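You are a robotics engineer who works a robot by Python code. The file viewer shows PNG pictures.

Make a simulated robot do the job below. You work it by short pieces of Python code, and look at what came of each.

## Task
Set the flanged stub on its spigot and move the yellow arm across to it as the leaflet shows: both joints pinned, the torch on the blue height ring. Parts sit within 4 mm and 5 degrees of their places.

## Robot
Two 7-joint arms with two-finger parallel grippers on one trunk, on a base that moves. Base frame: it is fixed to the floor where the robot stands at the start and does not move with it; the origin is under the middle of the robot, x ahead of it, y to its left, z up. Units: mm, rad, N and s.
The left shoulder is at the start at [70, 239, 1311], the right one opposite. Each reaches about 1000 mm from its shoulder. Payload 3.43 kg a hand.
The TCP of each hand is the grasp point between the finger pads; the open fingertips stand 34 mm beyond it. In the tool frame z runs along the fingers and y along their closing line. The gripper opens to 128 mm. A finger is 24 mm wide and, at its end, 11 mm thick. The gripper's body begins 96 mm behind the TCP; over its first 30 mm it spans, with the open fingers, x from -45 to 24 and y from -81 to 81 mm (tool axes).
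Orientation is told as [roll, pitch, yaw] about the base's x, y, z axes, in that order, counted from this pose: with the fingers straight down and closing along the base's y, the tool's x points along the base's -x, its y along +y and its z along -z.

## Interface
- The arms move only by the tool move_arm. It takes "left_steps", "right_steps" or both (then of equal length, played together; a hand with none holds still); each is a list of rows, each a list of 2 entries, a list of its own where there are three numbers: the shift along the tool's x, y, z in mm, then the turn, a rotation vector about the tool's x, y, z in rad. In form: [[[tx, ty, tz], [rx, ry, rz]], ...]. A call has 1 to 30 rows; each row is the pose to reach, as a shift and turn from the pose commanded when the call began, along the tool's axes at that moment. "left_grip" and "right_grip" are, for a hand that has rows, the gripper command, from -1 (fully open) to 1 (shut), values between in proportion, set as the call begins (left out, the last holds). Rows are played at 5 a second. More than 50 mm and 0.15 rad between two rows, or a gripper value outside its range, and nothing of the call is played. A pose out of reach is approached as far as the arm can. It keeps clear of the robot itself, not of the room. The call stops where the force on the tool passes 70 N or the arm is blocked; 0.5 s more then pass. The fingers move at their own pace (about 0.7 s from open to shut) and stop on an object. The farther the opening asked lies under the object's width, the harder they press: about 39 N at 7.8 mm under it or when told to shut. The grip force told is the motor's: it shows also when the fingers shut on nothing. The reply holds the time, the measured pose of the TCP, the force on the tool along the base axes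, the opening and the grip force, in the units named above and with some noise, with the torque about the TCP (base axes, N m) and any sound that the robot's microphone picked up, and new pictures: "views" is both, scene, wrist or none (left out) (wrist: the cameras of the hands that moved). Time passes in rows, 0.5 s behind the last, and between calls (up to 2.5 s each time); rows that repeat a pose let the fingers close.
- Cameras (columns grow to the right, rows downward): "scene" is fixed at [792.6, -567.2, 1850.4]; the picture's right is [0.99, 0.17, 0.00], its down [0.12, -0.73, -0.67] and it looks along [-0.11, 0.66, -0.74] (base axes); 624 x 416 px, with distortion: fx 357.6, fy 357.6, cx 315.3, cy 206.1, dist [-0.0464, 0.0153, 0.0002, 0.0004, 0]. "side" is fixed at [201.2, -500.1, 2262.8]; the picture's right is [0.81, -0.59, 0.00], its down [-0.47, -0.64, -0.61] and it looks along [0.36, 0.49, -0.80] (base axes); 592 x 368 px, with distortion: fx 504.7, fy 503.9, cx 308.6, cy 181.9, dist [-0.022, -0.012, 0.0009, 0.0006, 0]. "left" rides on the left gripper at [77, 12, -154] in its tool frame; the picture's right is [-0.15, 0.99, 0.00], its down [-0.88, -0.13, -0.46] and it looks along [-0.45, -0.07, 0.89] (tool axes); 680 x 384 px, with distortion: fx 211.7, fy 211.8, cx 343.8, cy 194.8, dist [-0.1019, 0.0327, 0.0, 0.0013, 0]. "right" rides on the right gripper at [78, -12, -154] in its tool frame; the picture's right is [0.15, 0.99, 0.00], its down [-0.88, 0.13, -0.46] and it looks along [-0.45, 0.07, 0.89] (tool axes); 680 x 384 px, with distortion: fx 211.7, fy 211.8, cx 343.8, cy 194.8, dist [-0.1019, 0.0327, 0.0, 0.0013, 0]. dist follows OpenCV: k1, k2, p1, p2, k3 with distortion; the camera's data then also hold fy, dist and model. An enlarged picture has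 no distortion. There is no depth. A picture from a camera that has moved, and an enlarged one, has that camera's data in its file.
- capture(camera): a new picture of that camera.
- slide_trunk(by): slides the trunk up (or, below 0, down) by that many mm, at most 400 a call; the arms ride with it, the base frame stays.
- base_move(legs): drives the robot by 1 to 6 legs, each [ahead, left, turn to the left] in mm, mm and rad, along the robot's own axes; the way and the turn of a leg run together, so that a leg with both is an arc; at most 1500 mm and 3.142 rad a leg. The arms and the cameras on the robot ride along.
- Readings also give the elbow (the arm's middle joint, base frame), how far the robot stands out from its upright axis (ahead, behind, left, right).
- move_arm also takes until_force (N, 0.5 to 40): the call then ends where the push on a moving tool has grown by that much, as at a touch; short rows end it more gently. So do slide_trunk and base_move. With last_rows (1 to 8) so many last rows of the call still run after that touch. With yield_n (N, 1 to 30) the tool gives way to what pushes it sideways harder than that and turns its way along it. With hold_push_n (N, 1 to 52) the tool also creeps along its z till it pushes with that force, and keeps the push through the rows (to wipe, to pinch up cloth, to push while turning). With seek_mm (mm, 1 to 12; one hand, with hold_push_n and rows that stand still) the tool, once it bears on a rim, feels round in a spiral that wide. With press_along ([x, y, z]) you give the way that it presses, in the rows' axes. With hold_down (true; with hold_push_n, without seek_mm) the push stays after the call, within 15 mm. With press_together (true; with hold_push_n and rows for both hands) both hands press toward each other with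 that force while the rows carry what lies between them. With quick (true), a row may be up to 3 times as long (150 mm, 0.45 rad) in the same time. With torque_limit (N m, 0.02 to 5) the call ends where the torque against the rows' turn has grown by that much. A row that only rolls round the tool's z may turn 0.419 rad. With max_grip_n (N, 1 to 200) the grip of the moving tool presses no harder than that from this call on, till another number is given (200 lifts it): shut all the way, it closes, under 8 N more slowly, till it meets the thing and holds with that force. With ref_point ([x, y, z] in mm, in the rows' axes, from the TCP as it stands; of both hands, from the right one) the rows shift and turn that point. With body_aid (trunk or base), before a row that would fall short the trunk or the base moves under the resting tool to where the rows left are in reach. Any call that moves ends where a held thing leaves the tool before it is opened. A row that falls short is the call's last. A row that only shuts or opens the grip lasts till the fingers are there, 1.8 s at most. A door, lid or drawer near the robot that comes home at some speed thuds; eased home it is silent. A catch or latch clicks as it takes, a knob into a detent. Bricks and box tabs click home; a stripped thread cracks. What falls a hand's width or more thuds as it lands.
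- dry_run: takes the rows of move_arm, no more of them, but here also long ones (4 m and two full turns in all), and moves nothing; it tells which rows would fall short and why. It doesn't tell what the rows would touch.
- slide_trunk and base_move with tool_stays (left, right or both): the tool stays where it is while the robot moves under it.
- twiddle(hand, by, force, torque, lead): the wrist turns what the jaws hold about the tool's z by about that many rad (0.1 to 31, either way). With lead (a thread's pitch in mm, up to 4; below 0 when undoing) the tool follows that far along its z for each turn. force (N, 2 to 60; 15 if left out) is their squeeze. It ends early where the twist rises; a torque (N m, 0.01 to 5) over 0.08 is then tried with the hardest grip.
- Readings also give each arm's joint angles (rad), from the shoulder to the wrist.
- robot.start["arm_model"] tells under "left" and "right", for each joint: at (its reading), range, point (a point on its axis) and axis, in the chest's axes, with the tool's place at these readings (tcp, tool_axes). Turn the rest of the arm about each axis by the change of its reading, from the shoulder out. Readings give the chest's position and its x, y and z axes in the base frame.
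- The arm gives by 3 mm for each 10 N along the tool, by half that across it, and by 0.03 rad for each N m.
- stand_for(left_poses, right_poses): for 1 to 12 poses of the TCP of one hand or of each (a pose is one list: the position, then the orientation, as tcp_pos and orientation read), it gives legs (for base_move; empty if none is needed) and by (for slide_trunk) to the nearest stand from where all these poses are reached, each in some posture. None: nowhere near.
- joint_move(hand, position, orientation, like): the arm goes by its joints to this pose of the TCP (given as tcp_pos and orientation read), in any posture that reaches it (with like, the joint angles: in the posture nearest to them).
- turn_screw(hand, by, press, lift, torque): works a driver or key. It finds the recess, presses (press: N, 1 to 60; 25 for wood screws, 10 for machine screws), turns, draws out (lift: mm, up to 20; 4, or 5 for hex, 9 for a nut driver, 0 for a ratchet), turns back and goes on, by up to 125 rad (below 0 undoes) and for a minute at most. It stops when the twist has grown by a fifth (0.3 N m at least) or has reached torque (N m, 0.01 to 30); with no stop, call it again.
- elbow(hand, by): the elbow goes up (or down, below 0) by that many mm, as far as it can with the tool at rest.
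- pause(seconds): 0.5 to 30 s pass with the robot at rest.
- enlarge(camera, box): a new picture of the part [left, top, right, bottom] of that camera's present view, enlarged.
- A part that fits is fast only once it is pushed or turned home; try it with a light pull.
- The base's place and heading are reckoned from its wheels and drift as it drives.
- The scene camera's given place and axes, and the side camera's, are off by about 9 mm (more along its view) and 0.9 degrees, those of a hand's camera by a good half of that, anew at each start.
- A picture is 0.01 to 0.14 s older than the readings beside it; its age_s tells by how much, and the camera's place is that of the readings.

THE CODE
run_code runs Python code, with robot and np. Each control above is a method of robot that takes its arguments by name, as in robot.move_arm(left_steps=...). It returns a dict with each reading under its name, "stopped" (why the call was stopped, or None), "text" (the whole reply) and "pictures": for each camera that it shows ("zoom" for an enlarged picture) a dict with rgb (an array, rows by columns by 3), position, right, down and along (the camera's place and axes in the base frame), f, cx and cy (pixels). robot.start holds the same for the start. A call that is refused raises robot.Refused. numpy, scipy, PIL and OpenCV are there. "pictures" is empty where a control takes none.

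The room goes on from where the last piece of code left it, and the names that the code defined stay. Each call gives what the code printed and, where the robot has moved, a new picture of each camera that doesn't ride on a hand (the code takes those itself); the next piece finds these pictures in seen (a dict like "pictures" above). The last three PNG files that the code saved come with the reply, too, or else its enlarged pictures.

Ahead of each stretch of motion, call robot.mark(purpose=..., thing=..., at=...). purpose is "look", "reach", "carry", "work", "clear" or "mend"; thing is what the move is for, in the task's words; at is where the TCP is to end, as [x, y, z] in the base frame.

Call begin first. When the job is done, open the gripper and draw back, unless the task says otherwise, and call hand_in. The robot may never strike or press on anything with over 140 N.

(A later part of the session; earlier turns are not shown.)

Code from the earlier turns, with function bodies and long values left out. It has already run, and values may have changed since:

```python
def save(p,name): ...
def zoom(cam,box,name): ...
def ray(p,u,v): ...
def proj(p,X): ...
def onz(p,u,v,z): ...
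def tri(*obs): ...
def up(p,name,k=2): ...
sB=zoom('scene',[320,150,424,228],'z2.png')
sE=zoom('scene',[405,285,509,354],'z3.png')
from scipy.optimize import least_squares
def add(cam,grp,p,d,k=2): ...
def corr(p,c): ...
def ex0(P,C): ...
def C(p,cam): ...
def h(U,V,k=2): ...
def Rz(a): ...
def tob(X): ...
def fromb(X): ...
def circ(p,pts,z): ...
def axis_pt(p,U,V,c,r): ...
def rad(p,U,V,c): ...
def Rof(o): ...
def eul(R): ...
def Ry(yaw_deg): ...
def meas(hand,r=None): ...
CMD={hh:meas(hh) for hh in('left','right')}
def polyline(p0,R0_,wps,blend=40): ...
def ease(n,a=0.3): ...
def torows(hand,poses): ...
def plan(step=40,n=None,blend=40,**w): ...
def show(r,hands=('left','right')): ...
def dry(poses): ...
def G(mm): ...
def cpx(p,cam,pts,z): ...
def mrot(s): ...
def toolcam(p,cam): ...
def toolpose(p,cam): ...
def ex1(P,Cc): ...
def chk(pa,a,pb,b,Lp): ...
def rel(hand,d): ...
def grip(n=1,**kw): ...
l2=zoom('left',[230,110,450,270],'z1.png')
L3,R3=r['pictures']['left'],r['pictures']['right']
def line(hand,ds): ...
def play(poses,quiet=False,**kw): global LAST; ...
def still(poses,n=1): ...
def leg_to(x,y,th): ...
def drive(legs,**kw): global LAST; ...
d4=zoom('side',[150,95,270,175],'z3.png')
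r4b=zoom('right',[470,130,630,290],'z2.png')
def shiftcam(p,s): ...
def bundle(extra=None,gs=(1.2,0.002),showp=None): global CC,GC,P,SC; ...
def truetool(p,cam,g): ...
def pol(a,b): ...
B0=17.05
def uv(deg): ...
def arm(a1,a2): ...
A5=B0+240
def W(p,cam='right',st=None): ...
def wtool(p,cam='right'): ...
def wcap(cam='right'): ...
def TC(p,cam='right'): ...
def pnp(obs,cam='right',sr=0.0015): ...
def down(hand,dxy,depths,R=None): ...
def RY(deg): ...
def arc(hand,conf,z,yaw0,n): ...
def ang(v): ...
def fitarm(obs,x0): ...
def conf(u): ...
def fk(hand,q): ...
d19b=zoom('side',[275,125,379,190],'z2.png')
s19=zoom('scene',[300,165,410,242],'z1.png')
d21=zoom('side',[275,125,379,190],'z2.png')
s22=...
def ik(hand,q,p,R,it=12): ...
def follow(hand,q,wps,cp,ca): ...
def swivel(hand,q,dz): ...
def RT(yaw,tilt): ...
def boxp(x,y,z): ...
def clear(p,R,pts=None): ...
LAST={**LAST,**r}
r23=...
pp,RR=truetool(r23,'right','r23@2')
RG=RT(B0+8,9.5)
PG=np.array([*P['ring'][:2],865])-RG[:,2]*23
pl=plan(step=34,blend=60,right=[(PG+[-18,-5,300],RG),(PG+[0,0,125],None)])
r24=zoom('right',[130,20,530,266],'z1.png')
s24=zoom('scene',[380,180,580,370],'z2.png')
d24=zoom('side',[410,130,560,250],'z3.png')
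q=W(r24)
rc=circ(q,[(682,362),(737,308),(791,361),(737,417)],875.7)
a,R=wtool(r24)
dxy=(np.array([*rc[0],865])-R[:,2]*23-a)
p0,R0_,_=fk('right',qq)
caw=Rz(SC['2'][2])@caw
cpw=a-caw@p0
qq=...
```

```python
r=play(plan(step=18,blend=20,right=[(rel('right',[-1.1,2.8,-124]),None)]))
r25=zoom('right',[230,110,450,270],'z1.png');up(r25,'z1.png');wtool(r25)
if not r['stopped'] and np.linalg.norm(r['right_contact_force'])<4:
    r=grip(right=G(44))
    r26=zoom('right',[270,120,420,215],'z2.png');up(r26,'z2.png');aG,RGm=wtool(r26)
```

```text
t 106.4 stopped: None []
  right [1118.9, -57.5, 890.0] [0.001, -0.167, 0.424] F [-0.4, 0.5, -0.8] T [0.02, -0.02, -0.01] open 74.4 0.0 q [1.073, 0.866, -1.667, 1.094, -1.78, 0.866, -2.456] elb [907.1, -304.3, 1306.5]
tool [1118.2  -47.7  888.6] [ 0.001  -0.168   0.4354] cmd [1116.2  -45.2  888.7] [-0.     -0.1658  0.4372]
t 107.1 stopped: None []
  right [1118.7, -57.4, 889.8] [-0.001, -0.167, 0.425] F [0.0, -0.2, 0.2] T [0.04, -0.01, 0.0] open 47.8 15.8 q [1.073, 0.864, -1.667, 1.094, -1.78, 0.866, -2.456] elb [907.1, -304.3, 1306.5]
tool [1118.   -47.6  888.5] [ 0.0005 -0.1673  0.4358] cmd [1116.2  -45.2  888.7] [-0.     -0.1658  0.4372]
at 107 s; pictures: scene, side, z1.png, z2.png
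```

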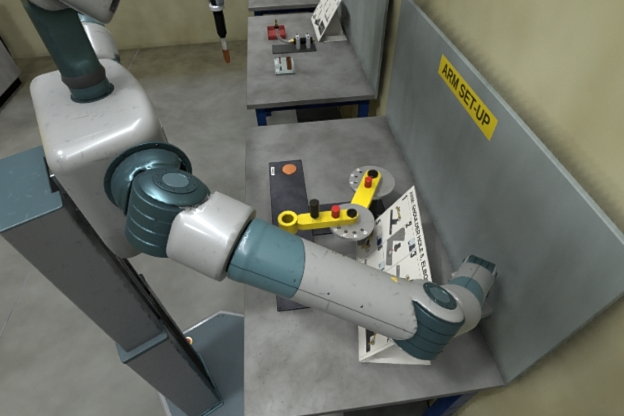

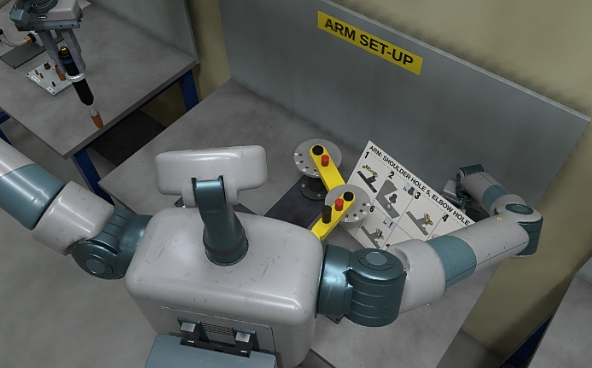

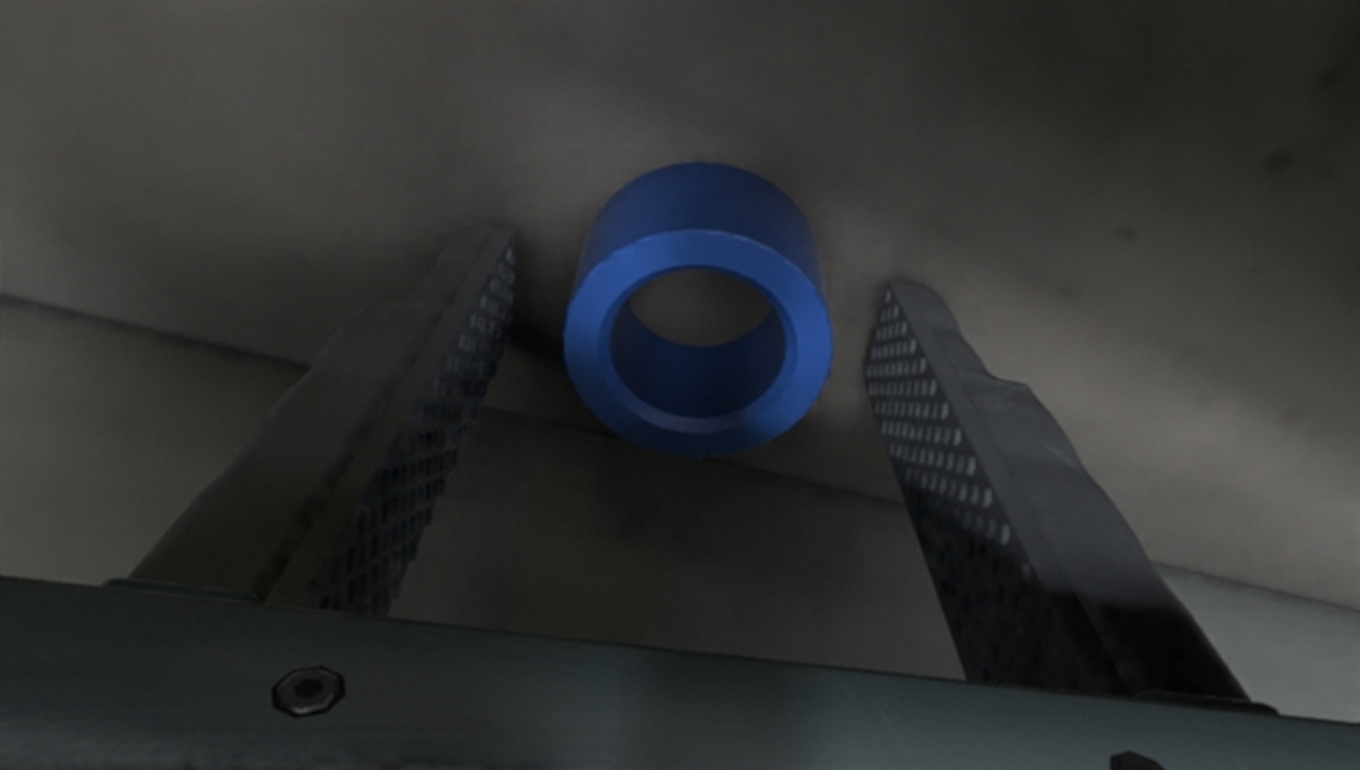

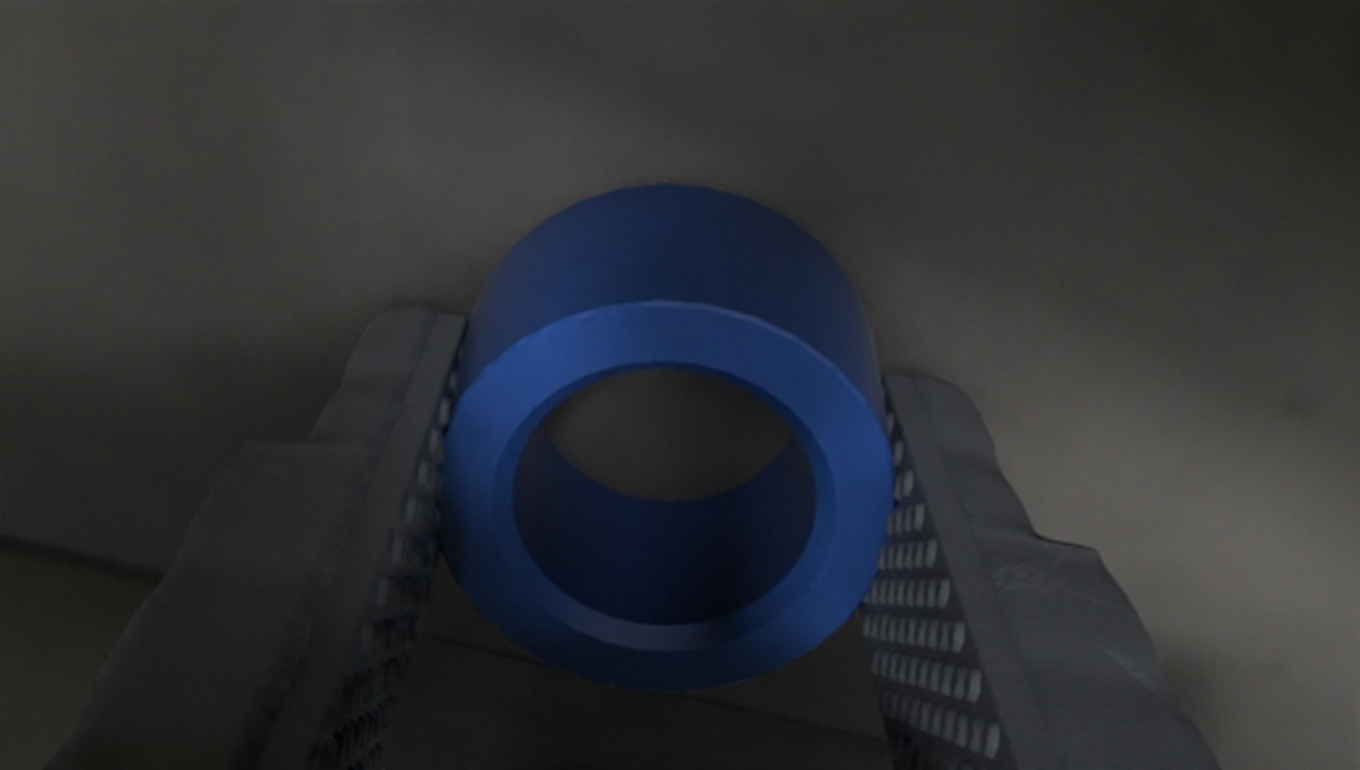

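```python
q=W(r26);rc=circ(q,[(440,490),(667,300),(892,488),(667,691),(490,367),(845,370)],875.7);rb=circ(q,[(490,275),(560,213),(670,183),(780,214),(850,280)],846);print(rc,rb)
RB=RGm.T@(np.array([*rb[0],846])-aG);RTOP=RGm.T@(np.array([*rc[0],875.7])-aG);print(RB,RTOP)
CMD['right']=(aG.copy(),CMD['right'][1])
s26=zoom('scene',[270,165,400,245],'z3.png')
HO=arm(A5+.07,-60)['holder']
RP=RT(B0-50,9.5);PP=np.array([*HO,1097.3])-RP@RB
pl=plan(n=30,blend=35,right=[(rel('right',[0,0,300]),None),([*PP[:2],1222],RP),(PP+[0,0,14],None)])
ps=[CMD['right']]+pl['right'];print(max(np.linalg.norm(a[0]-b[0]) for a,b in zip(ps,ps[1:])),[(clear(p,R)['wall'],clear(p,R)['hand_leaf']) for p,R in pl['right']])
d=dry(pl)
if d['text'].startswith('every'):
    robot.mark(purpose='carry',thing='blue height ring',at=PP.tolist())
    r=play(pl,right_grip=G(41))
    r27=zoom('right',[270,105,420,215],'z1.png');up(r27,'z1.png');wtool(r27)
    s27=zoom('scene',[245,175,349,244],'z2.png');up(s27,'z2.png')
up(s26,'z3.png')
```

```text
(array([1120. ,  -46.3]), np.float64(24.8), 0.36) (array([1120.5,  -46.3]), np.float64(25.0), 0.11)
[ 4.32914838  0.09959416 42.32092234] [-0.16910245  0.32611918 12.96213405]
42.820076203551785 [(16, 42), (16, 38), (16, 32), (16, 24), (16, 26), (16, 29), (16, 42), (16, 72), (16, 103), (16, 119), (17, 124), (37, 112), (75, 82), (112, 58), (148, 51), (185, 61), (222, 83), (259, 113), (292, 146), (325, 180), (358, 214), (389, 246), (417, 275), (440, 297), (452, 303), (456, 299), (456, 290), (456, 284), (456, 281), (456, 279)]
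every row is in reach
t 113.5 stopped: None []
  right [597.2, 46.1, 1153.4] [0.004, -0.168, -0.59] F [0.1, -0.5, -0.4] T [-0.01, 0.0, 0.0] open 47.5 30.1 q [1.497, 0.323, -1.73, 2.424, -1.709, 1.663, 0.328] elb [876.6, -59.3, 1418.6]
tool [ 595.3   51.3 1153.6] [ 0.0036 -0.1665 -0.5789] cmd [ 597.2   50.3 1153.8] [ 0.     -0.1658 -0.5751]
at 114 s; pictures: scene, side, z1.png, z2.png, z3.png
```

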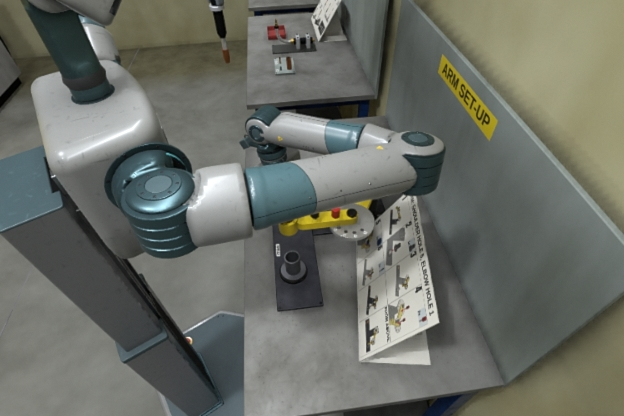

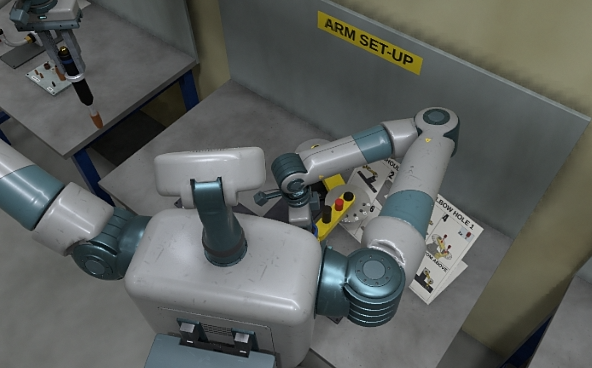

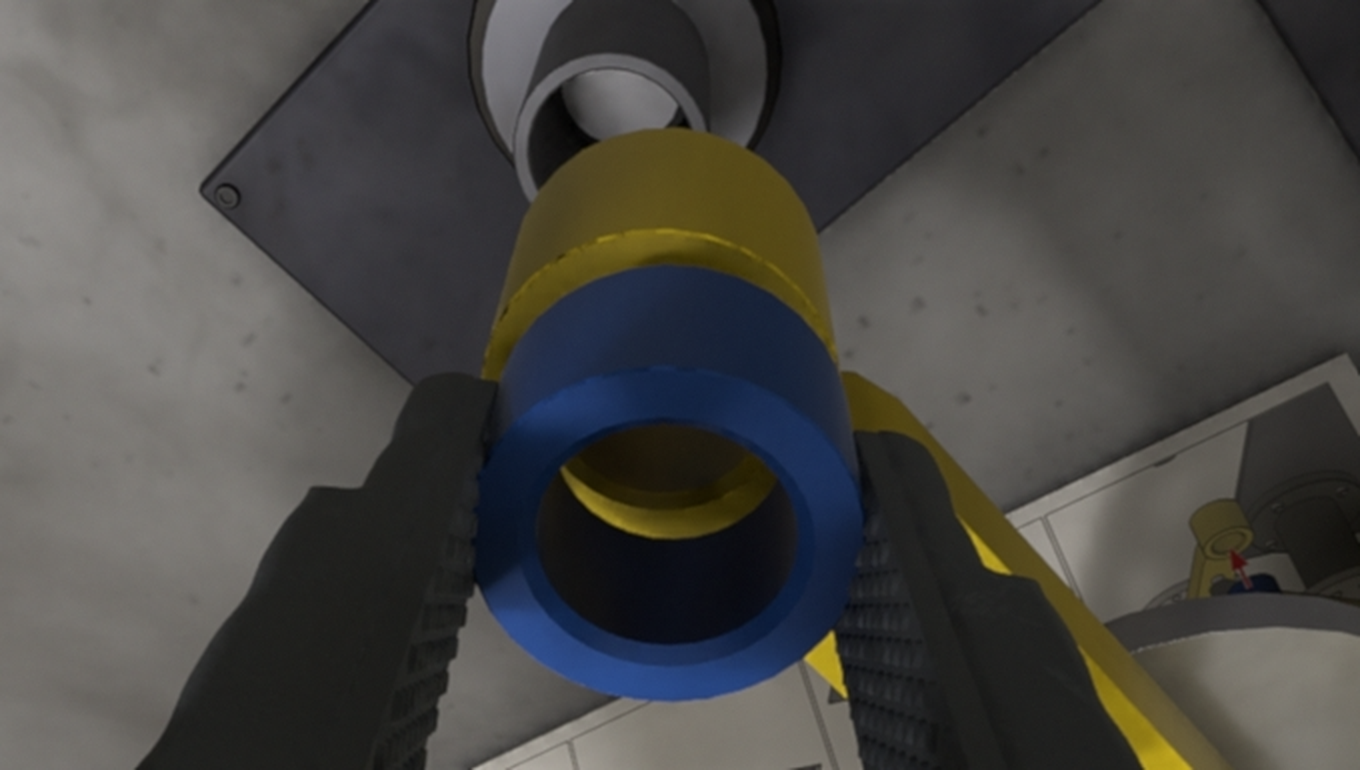

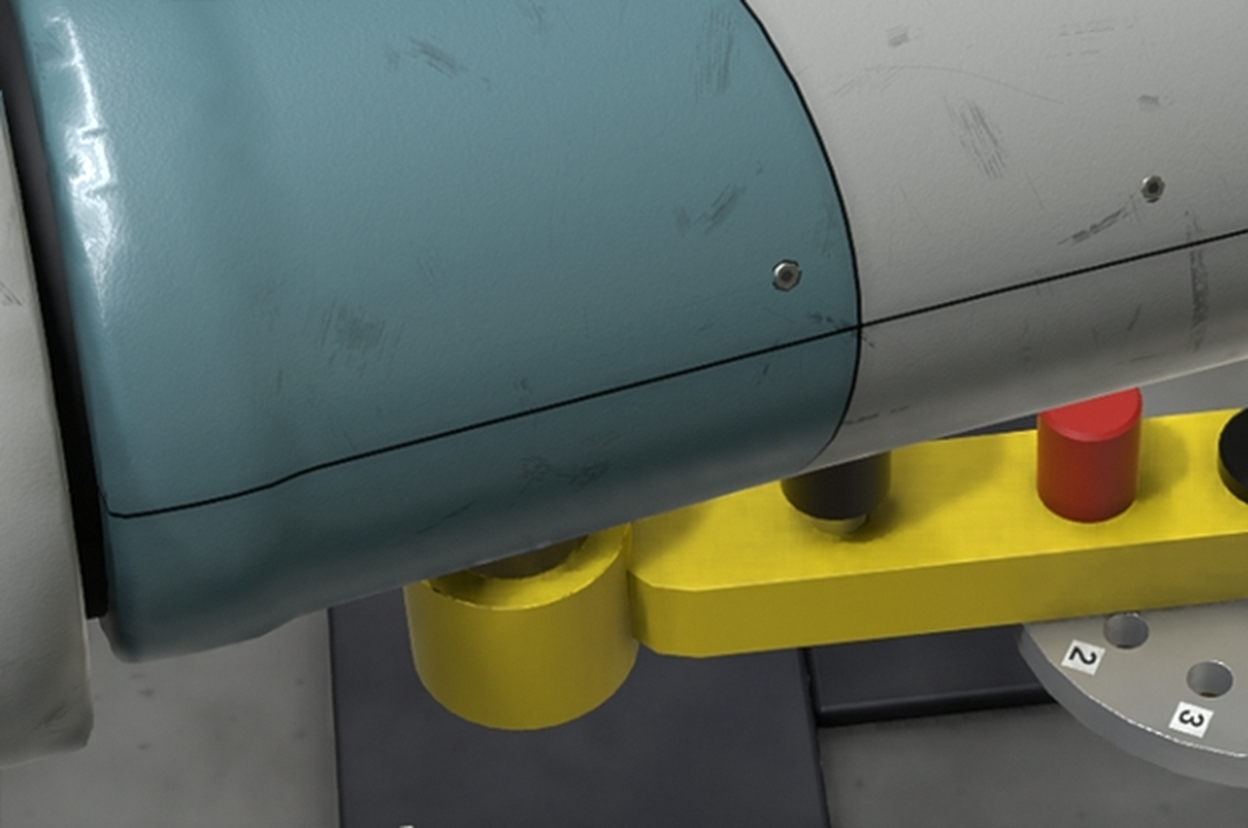

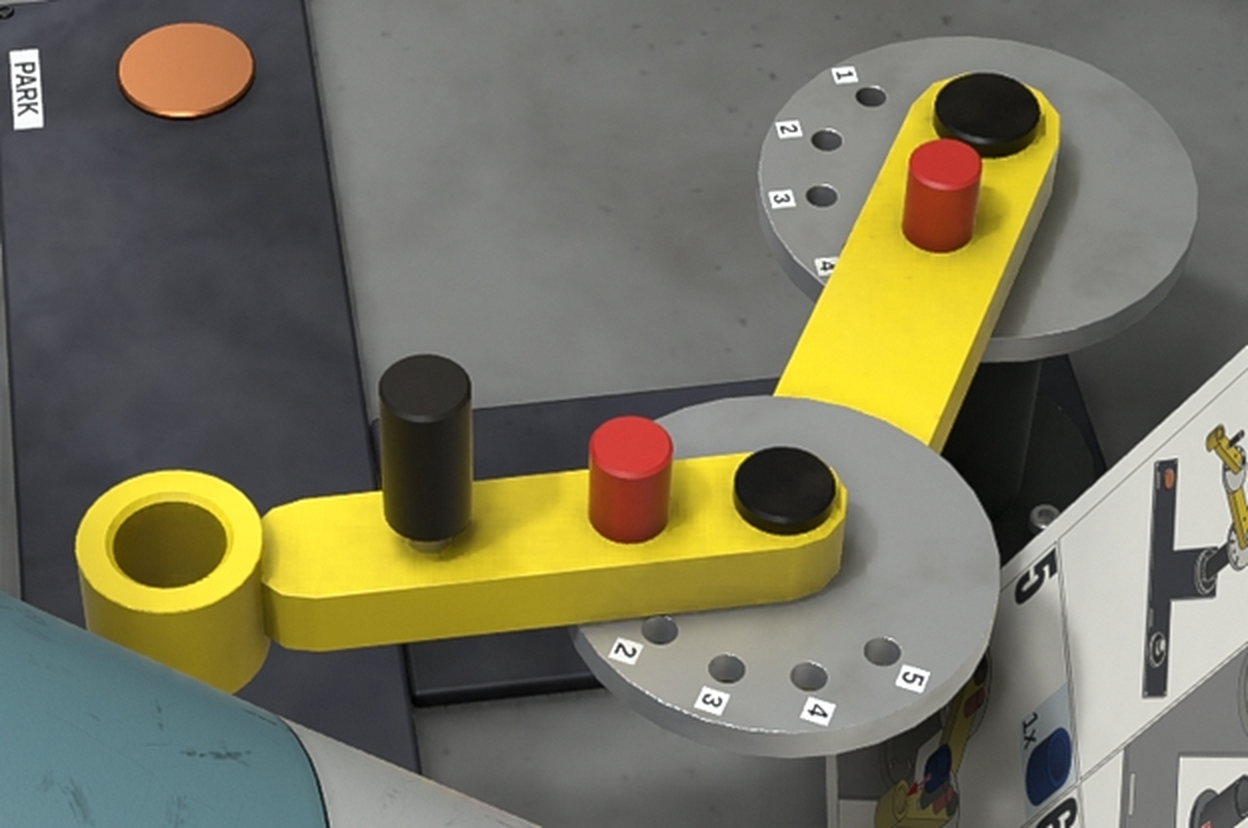

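```python
AQ,AP=fitarm([(C(s26,'scene'),dict(h3=(726,668),h4=(808,676),h5=(882,651),l3=(712,699),l4=(818,710),l5=(912,679),holder=(169.5,541),handle=(425,387),elbow=(785,485)))],[A5,-60]);print(AP['holder'],HO)
def circr(p,groups,x0):
    def f(x): return [np.linalg.norm(onz(p,*h(*a),z)[:2]-x)-rr for pts,z,rr in groups for a in pts]
    s=least_squares(f,x0);return s.x.round(2),np.array(s.fun).round(1)
q=W(r27);a,R=wtool(r27);zb=(a+R@RB)[2];print(a+R@RB,a+R@RTOP)
print('ring top',circ(q,[(474,540),(670,366),(862,525),(665,700),(520,420),(815,425)],zb+29.7))
print('ring bot',circr(q,[([(512,360),(570,293),(672,264),(770,291),(830,356)],zb,25),([(565,482),(610,524),(670,538),(730,524),(772,485)],zb,16.6)],HO))
for dz in(-1.5,0,1.5):
    print('holder',dz,circr(q,[([(492,332),(560,260),(668,230),(770,262),(830,333)],1097.3+dz,27),([(585,468),(620,486),(670,493),(715,483),(745,462)],1095.3+dz,16.5)],HO),circr(q,[([(528,208),(590,148),(670,128),(750,150),(812,217)],1051.3+dz,27)],HO))
print('stub',circ(q,[(514,150),(545,78),(615,54),(680,84),(704,122)],940.5),onz(q,*h(227,197),P['swb'][2]),P['swb'])
```

```text
shoulder 120.08 elbow -59.92 maxres 0.6
[ 599.69443619   48.62945507 1097.3       ] [599.56941995  48.9133067 ]
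tool [ 595.3   51.3 1153.6] [ 0.0036 -0.1665 -0.5789] cmd [ 597.2   50.3 1153.8] [ 0.     -0.1658 -0.5751]
[ 597.6881376    50.04315569 1111.13066195] [ 597.39546652   50.38150326 1140.83153958]
ring top (array([597.1,  50.3]), np.float64(24.6), 0.26)
ring bot (array([597.97,  49.74]), array([-0.3,  0.4,  0.8,  0.7,  0.2,  0.5,  0.7,  0.5,  0.4,  0.1]))
holder -1.5 (array([600.17,  46.94]), array([0.7, 0.2, 0.6, 0.7, 0.5, 0.8, 0.4, 0.2, 0.4, 0.4])) (array([599.88,  47.18]), array([ 0.5, -0.2, -0.2, -0. ,  0.4]))
holder 0 (array([599.5 ,  47.29]), array([0.4, 0. , 0.4, 0.5, 0.3, 0.7, 0.2, 0.1, 0.3, 0.3])) (array([599.5 ,  47.39]), array([ 0.4, -0.2, -0.2, -0. ,  0.3]))
holder 1.5 (array([598.83,  47.63]), array([ 0.2, -0.2,  0.3,  0.3,  0.1,  0.5,  0.1, -0.1,  0.1,  0.2])) (array([599.12,  47.6 ]), array([ 0.3, -0.1, -0.1, -0. ,  0.2]))
stub (array([606.3,  26.5]), np.float64(23.8), 0.02) [ 591.17535681 -103.52289768  857.40889403] [709.77885487 -64.72005554 857.40889403]
at 114 s; pictures: none, as the robot has not moved
```

```python
r=play(down('right',[1.7,-2.6],[4,8,11,13,14.5,16]),until_force=3)
r28=zoom('right',[270,105,420,215],'z1.png');up(r28,'z1.png');wtool(r28)
s28=zoom('scene',[245,175,349,244],'z2.png');up(s28,'z2.png')
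```

```text
t 115.3 stopped: stopped in row 6 (right hand): the force on the tool changed by as much as was asked; the commanded pose now lies on the row's line, as far along as the tool got []
  right [598.9, 45.3, 1141.1] [0.004, -0.168, -0.59] F [-0.3, 0.0, -0.4] T [-0.01, 0.0, 0.01] open 47.5 30.3 q [1.473, 0.33, -1.752, 2.423, -1.745, 1.662, 0.323] elb [882.9, -57.9, 1406.2]
tool [ 597.3   48.8 1140.9] [ 0.0024 -0.1659 -0.5788] cmd [ 598.9   47.7 1141.5] [ 0.     -0.1658 -0.5751]
at 115 s; pictures: scene, side, z1.png, z2.png
```

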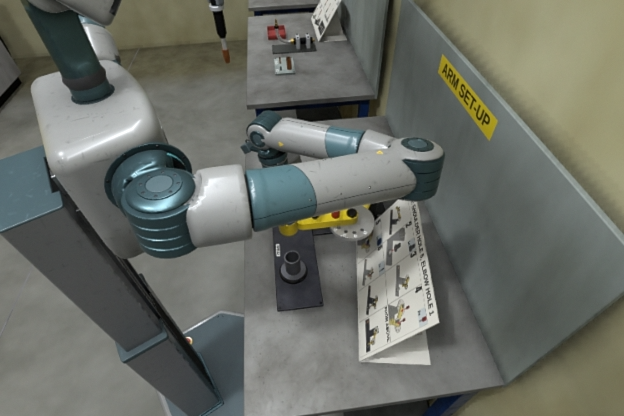

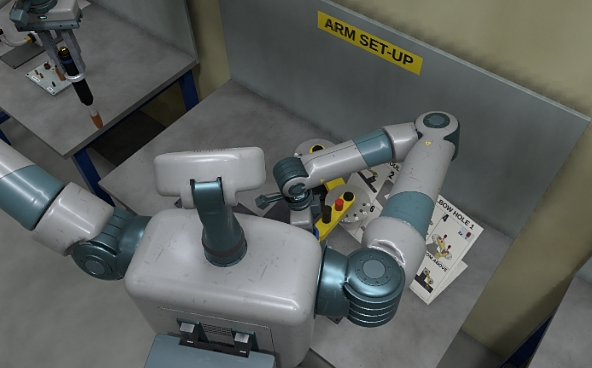

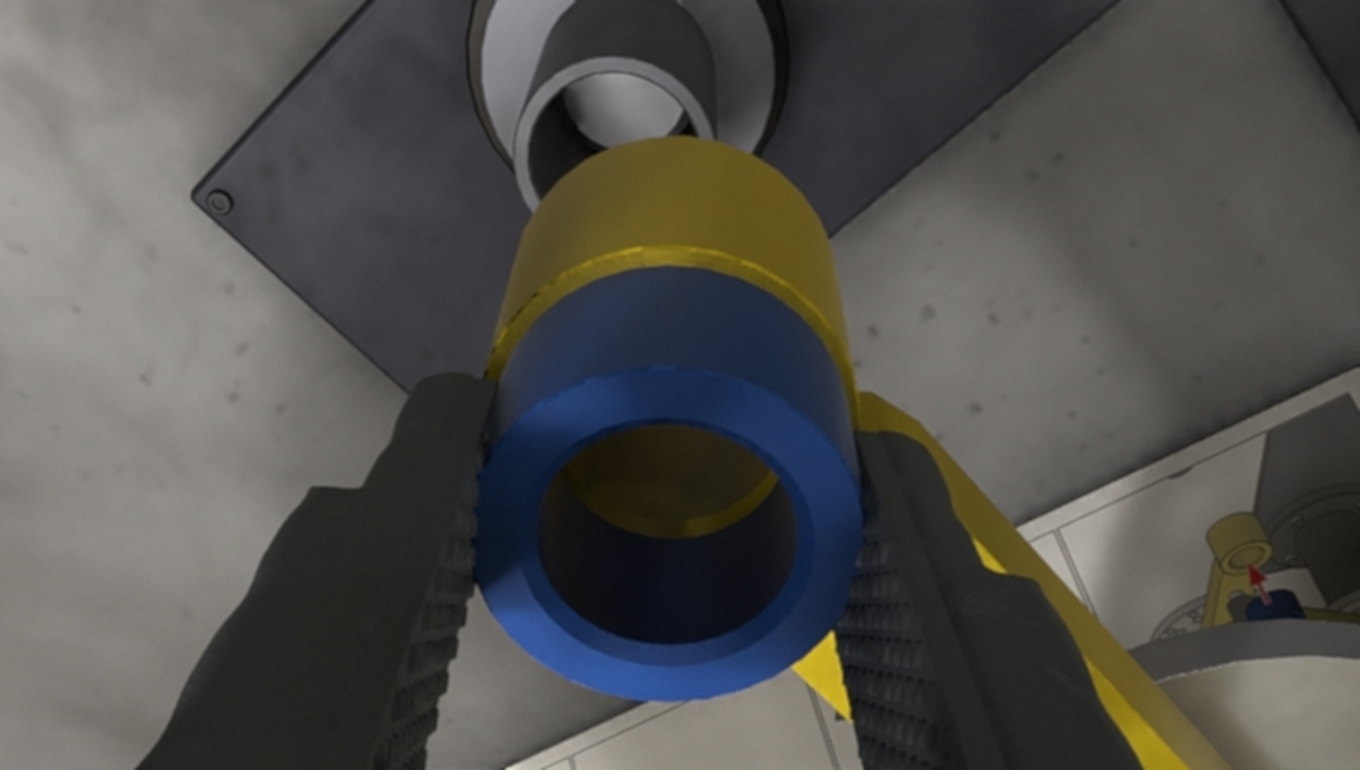

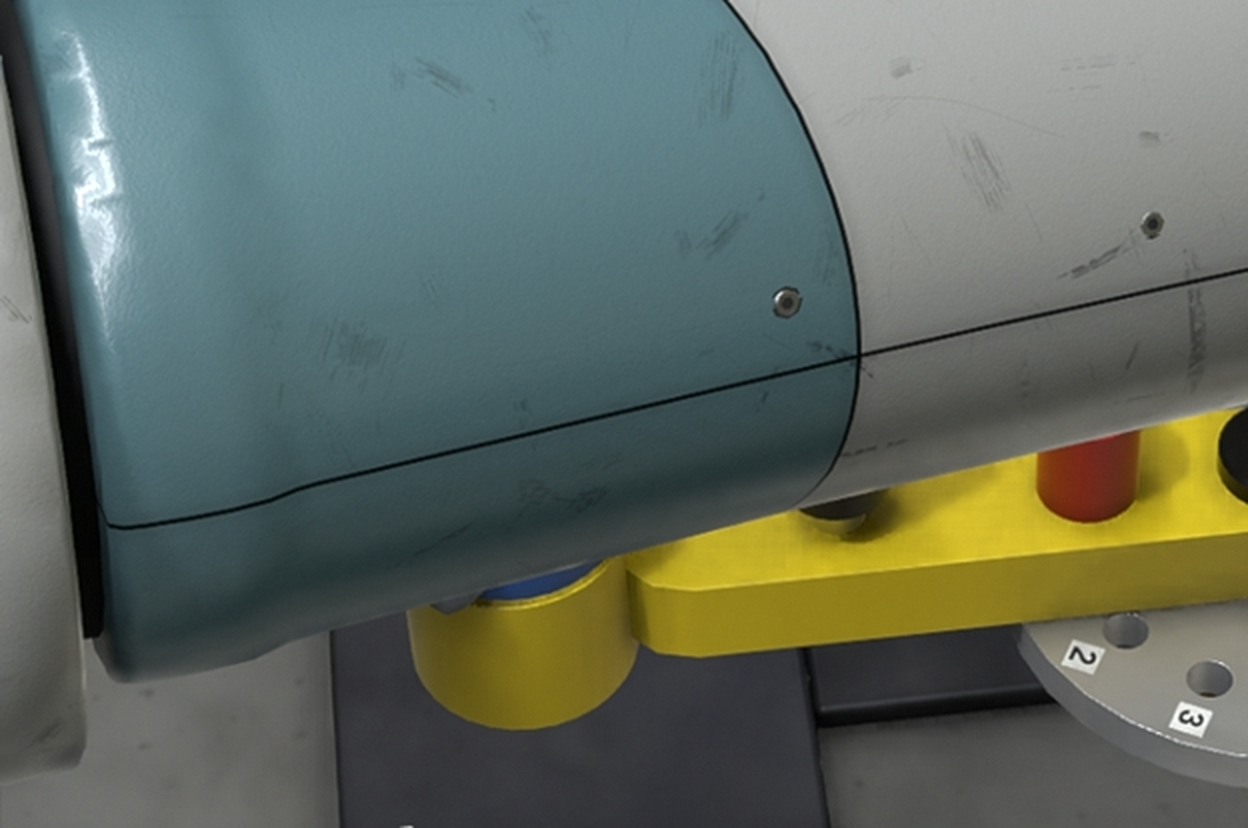

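```python
aL,RLm=wcap('left')
CMD['left']=(aL.copy(),Rof([0,-0.004,eul(RLm)[2]+0.005]))
tq=TC(l2,'left');print('hex top in tool',onz(tq,*h(771,489),-29))
aL3,RL3=toolpose(L3,'left');X,e=tri((C(d4,'side'),*h(395,443)),(corr(r4b,CC['right']+GC['r4']),*h(1068,503)));print('tip in tool',RL3.T@(X-aL3),e)
RLf=Rof([0.002,-0.004,np.radians(45)])
HO=AP['holder'][:2]
pl=still(plan(n=24,blend=25,right=[(rel('right',[0,0,62]),None),([880,-285,1260],RT(B0-30,0))],left=[([*HO,1400],RLf),([*HO,1374],None)]))
d=dry(pl);dry(plan(n=24,right=[(rel('right',[0,0,62]),None),([880,-285,1260],RT(B0-30,0))],left=[([*HO,1400],RLf),([*HO,1178],None)]))
if d['text'].startswith('every'):
    robot.mark(purpose='carry',thing='torch (left hand); right hand clears the blue height ring',at=[*HO,1180])
    r=play(pl,right_grip=G(72))
    l29=zoom('left',[270,85,430,200],'z1.png');up(l29,'z1.png');wtool(l29,'left')
    s29=zoom('scene',[230,135,340,245],'z2.png');up(s29,'z2.png')
    d29=zoom('side',[260,170,364,260],'z3.png');up(d29,'z3.png')
```

```text
tool [ 278.5  557.  1507. ] [-0.0024 -0.      1.0331] cmd [ 276.2  563.8 1506.6] [ 0.     -0.004   1.0308]
hex top in tool [ -0.0465634    0.05401981 -29.        ]
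tip in tool [ -1.59577392  -1.4793763  227.84629914] [0.6, 0.6]
left hand would fall short: row 16, 17, 18, 19, 20, 21, 22, 23, 24, 25 (row 16: joint 2 at its end (1 is at the shoulder); short by 20.0 mm and 0.017 rad; the last pose is in reach with the trunk moved by -100.0 mm; with body_aid the robot looks for a place from which the rows are in reach)
right hand would fall short: row 9, 10, 11, 12, 13, 14, 15, 16, 17, 18, 19, 20, 21, 22, 23, 24, 25 (row 9: joint 4 at its end (1 is at the shoulder); short by 29.0 mm and 0.017 rad; another posture of the arm reaches the last pose; with body_aid the robot looks for a place from which the rows are in reach)
left hand would fall short: row 12, 13, 14, 15, 16, 17, 18, 19, 20, 21, 22, 23, 24 (row 12: joint 2 at its end (1 is at the shoulder); short by 5.0 mm and 0.0 rad; the last pose is in reach with the trunk moved by -300.0 mm; with body_aid the robot looks for a place from which the rows are in reach)
right hand would fall short: row 8, 9, 10, 11, 12, 13, 14, 15, 16, 17, 18, 19, 20, 21, 22, 23, 24 (row 8: joint 4 at its end (1 is at the shoulder); short by 30.0 mm and 0.035 rad; another posture of the arm reaches the last pose; with body_aid the robot looks for a place from which the rows are in reach)
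at 115 s; pictures: scene, side
```

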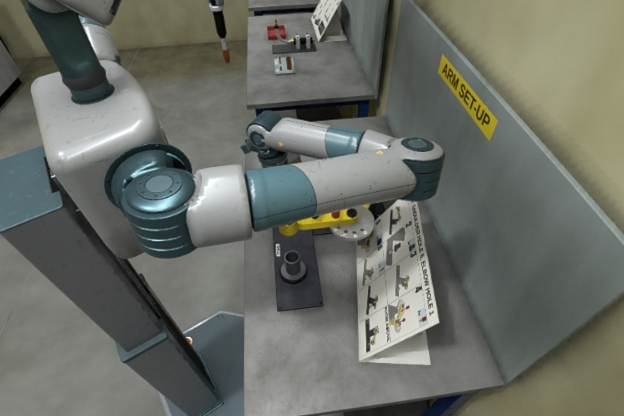

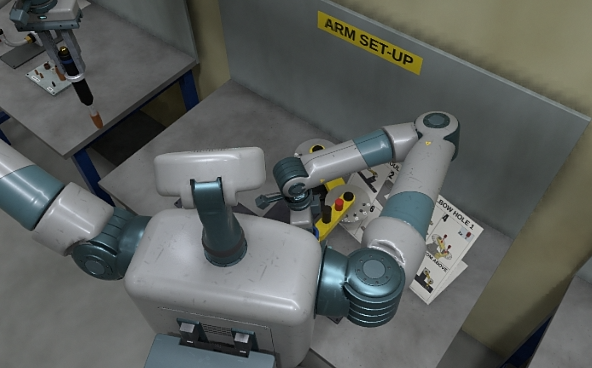

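```python
for hd,loc in [(10,(440,230)),(5,(440,270)),(5,(470,300)),(0,(450,320)),(-5,(450,350))]:
    th=np.radians(hd);c=np.array([*HO,0])-Rz(th)@[*loc,0];cp=c+[5,2,1455];ca=Rz(th);qq=LAST['left_joint angles'];print(hd,loc,c.round(),tob(c).round(),'leg',np.linalg.norm(tob(c)[:2]-[-405,-565]).round())
    for z in(1374,1178):
        qq=follow('left',qq,[([*HO,z],Ry(45))],cp,ca);print('   ',qq.round(2))
```

```text
10 (440, 230) [ 206. -254.    0.] [-755. -365.    0.] leg 403.0
    [-0.44  2.58  0.55  2.24  2.27 -0.98  1.57]
    [-0.81  2.8   0.3   2.33  1.68 -0.45  2.03]
5 (440, 270) [ 185. -259.    0.] [-776. -363.    0.] leg 423.0
    [-0.4   2.49  0.48  2.24  2.23 -1.02  1.59]
    [-0.8   2.65  0.28  2.33  1.65 -0.54  2.03]
5 (470, 300) [ 158. -291.    0.] [-812. -386.    0.] leg 444.0
    [-0.43  2.45  0.46  2.14  2.22 -1.07  1.5 ]
    [-0.81  2.55  0.3   2.22  1.75 -0.63  1.83]
0 (450, 320) [ 150. -271.    0.] [-814. -365.    0.] leg 455.0
    [-0.37  2.4   0.41  2.19  2.19 -1.09  1.58]
    [-0.78  2.49  0.26  2.27  1.68 -0.65  1.93]
-5 (450, 350) [ 121. -261.    0.] [-838. -347.    0.] leg 485.0
    [-0.33  2.35  0.36  2.17  2.17 -1.13  1.6 ]
    [-0.75  2.4   0.24  2.25  1.69 -0.7   1.92]
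at 115 s; pictures: none, as the robot has not moved
```

```python
pl=still(plan(step=22,blend=15,right=[(rel('right',[0,0,35]),None),(rel('right',[2,8,65]),None)]))
d=dry(pl)
if d['text'].startswith('every'):
    robot.mark(purpose='clear',thing='blue height ring',at=pl['right'][-1][0].tolist())
    r=play(pl,right_grip=G(72))
    r30=zoom('right',[270,90,420,200],'z1.png');up(r30,'z1.png');wtool(r30)
    if not r['stopped'] and r['right_tcp_pos'][2]>1198:
        robot.mark(purpose='carry',thing='torch',at=[*HO,1180])
        lg=leg_to(150,-291,0.0);print(lg)
        r=drive([lg])
        l30=zoom('left',[60,60,520,270],'z2.png');up(l30,'z2.png');wtool(l30,'left')
```

```text
every row is in reach
t 117.2 stopped: None []
  right [600.9, 52.1, 1205.2] [-0.001, -0.168, -0.59] F [0.2, -0.6, -0.2] T [0.0, 0.0, 0.03] open 72.4 0.1 q [1.583, 0.326, -1.627, 2.424, -1.555, 1.688, 0.312] elb [881.3, -54.6, 1455.5]
tool [ 598.3   57.  1205.5] [ 0.0013 -0.1667 -0.5767] cmd [ 600.9   55.7 1206.5] [ 0.     -0.1658 -0.5751]
[-183.9, -94.5, -0.765]
t 120.1 stopped: None []
  left [639.6, 213.6, 1511.4] [-0.003, -0.002, 0.264] F [0.1, 0.1, -6.6] T [0.0, -0.01, -0.04] open 31.7 38.2 q [-0.208, 2.178, 0.435, 1.66, 2.18, -1.667, 0.576] elb [311.4, 290.5, 1699.3]
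  right [519.7, -368.9, 1206.3] [0.0, -0.167, -1.348] F [-0.6, 0.1, 1.2] T [0.0, -0.01, -0.02] open 72.4 0.0 q [1.585, 0.326, -1.627, 2.424, -1.555, 1.688, 0.312] elb [648.1, -636.7, 1455.2]
[163.9, -296.7, 0.01] [165.4, -294.4, 1451.0]
tool [ 633.1  217.1 1508.9] [-0.0018 -0.0009  0.2745] cmd [ 637.9  212.3 1507. ] [ 0.     -0.004   0.2831]
at 120 s; pictures: scene, side, z1.png, z2.png
```

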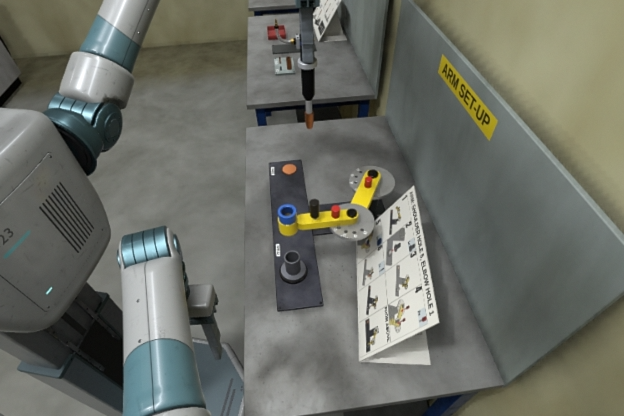

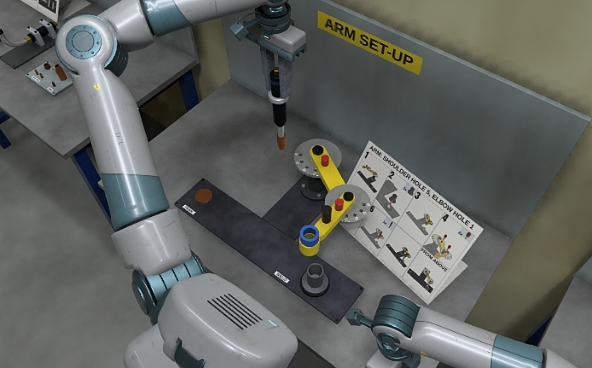

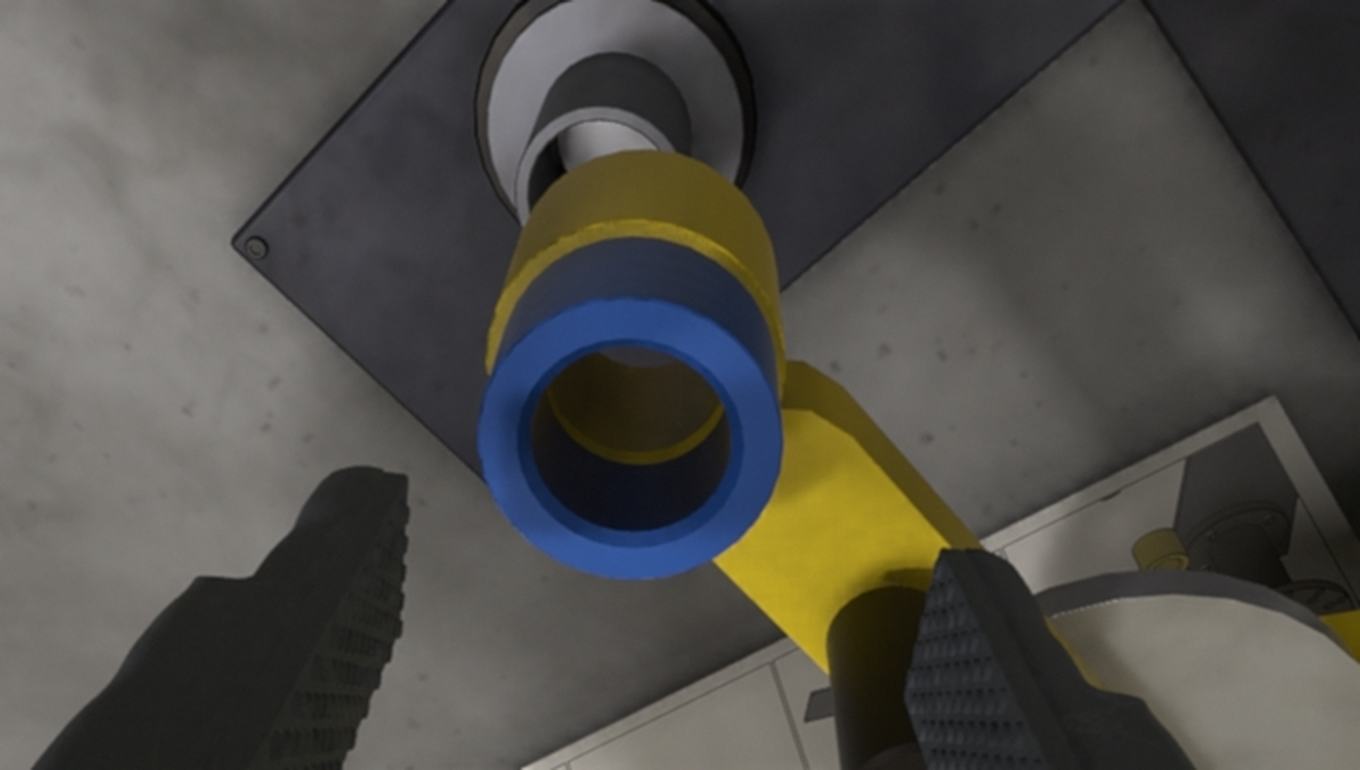

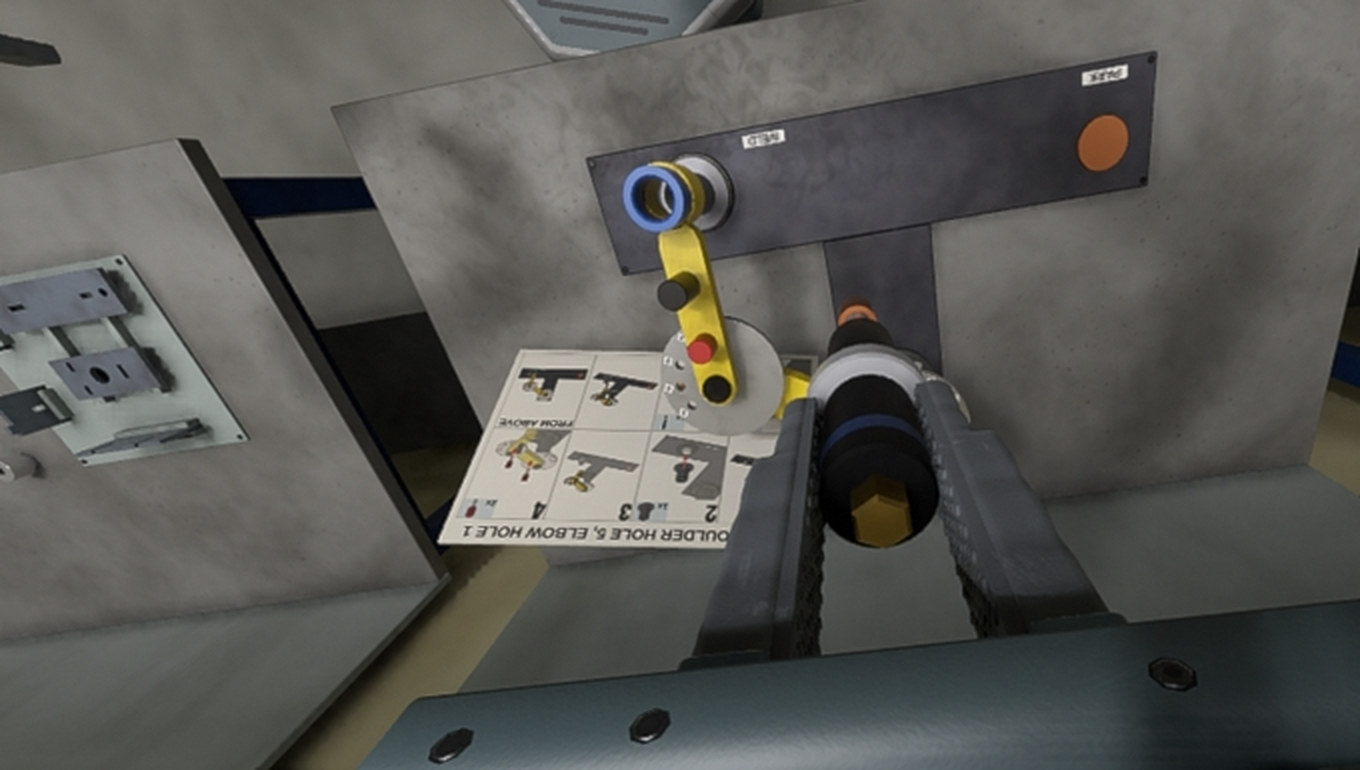

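```python
L=[(P['swf'],(593,163)),(P['swb'],(625,270)),(P['spf'],(1152,58)),(P['spb'],(1142,181)),(P['weld'],(763,139)),(P['parkl'],(1105,75)),(P['park'],(1103,143)),(AP['handle'],(672,294)),(AP['elbow'],(716,389)),([*HO,1127.5],(654,198))]
def f(s): return np.concatenate([proj(shiftcam(C(l30,'left'),s),X)[0]-h(*px) for X,px in L])
s=least_squares(f,SC['2']);SC['3']=s.x;STAND='3';print(s.x,abs(s.fun).max())
aL,RLm=wtool(l30,'left');CMD['left']=(aL.copy(),Rof([0,-0.004,eul(RLm)[2]+0.005]))
pl=plan(step=26,blend=30,left=[([*HO,1400],RLf),([*HO,1368],None)])
d=dry(pl);d2=dry(plan(n=24,left=[([*HO,1400],RLf),([*HO,1172],None)]))
if d['text'].startswith('every'):
    r=play(pl)
    l31=zoom('left',[270,85,430,200],'z1.png');up(l31,'z1.png');wtool(l31,'left')
    s31=zoom('scene',[215,105,350,245],'z2.png');up(s31,'z2.png')
    d31=zoom('side',[260,160,364,260],'z3.png');up(d31,'z3.png')
```

```text
[-6.84982639  7.45330683  0.01327735] 0.7715184578237881
tool [ 633.5  219.6 1508.9] [-0.0018 -0.0009  0.2773] cmd [ 637.9  212.3 1507. ] [ 0.     -0.004   0.2831]
every row is in reach
every row is in reach
t 123.5 stopped: None []
  left [604.3, 44.1, 1368.7] [-0.002, 0.001, 0.767] F [0.2, -0.3, -6.1] T [0.01, 0.03, -0.02] open 31.7 39.3 q [-0.353, 2.314, 0.436, 2.208, 2.14, -1.161, 1.574] elb [356.8, 252.6, 1721.6]
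tool [ 600.6   48.9 1367.5] [-0.002   0.0024  0.7796] cmd [ 599.7   48.6 1368. ] [ 0.002  -0.004   0.7854]
at 124 s; pictures: scene, side, z1.png, z2.png, z3.png
```

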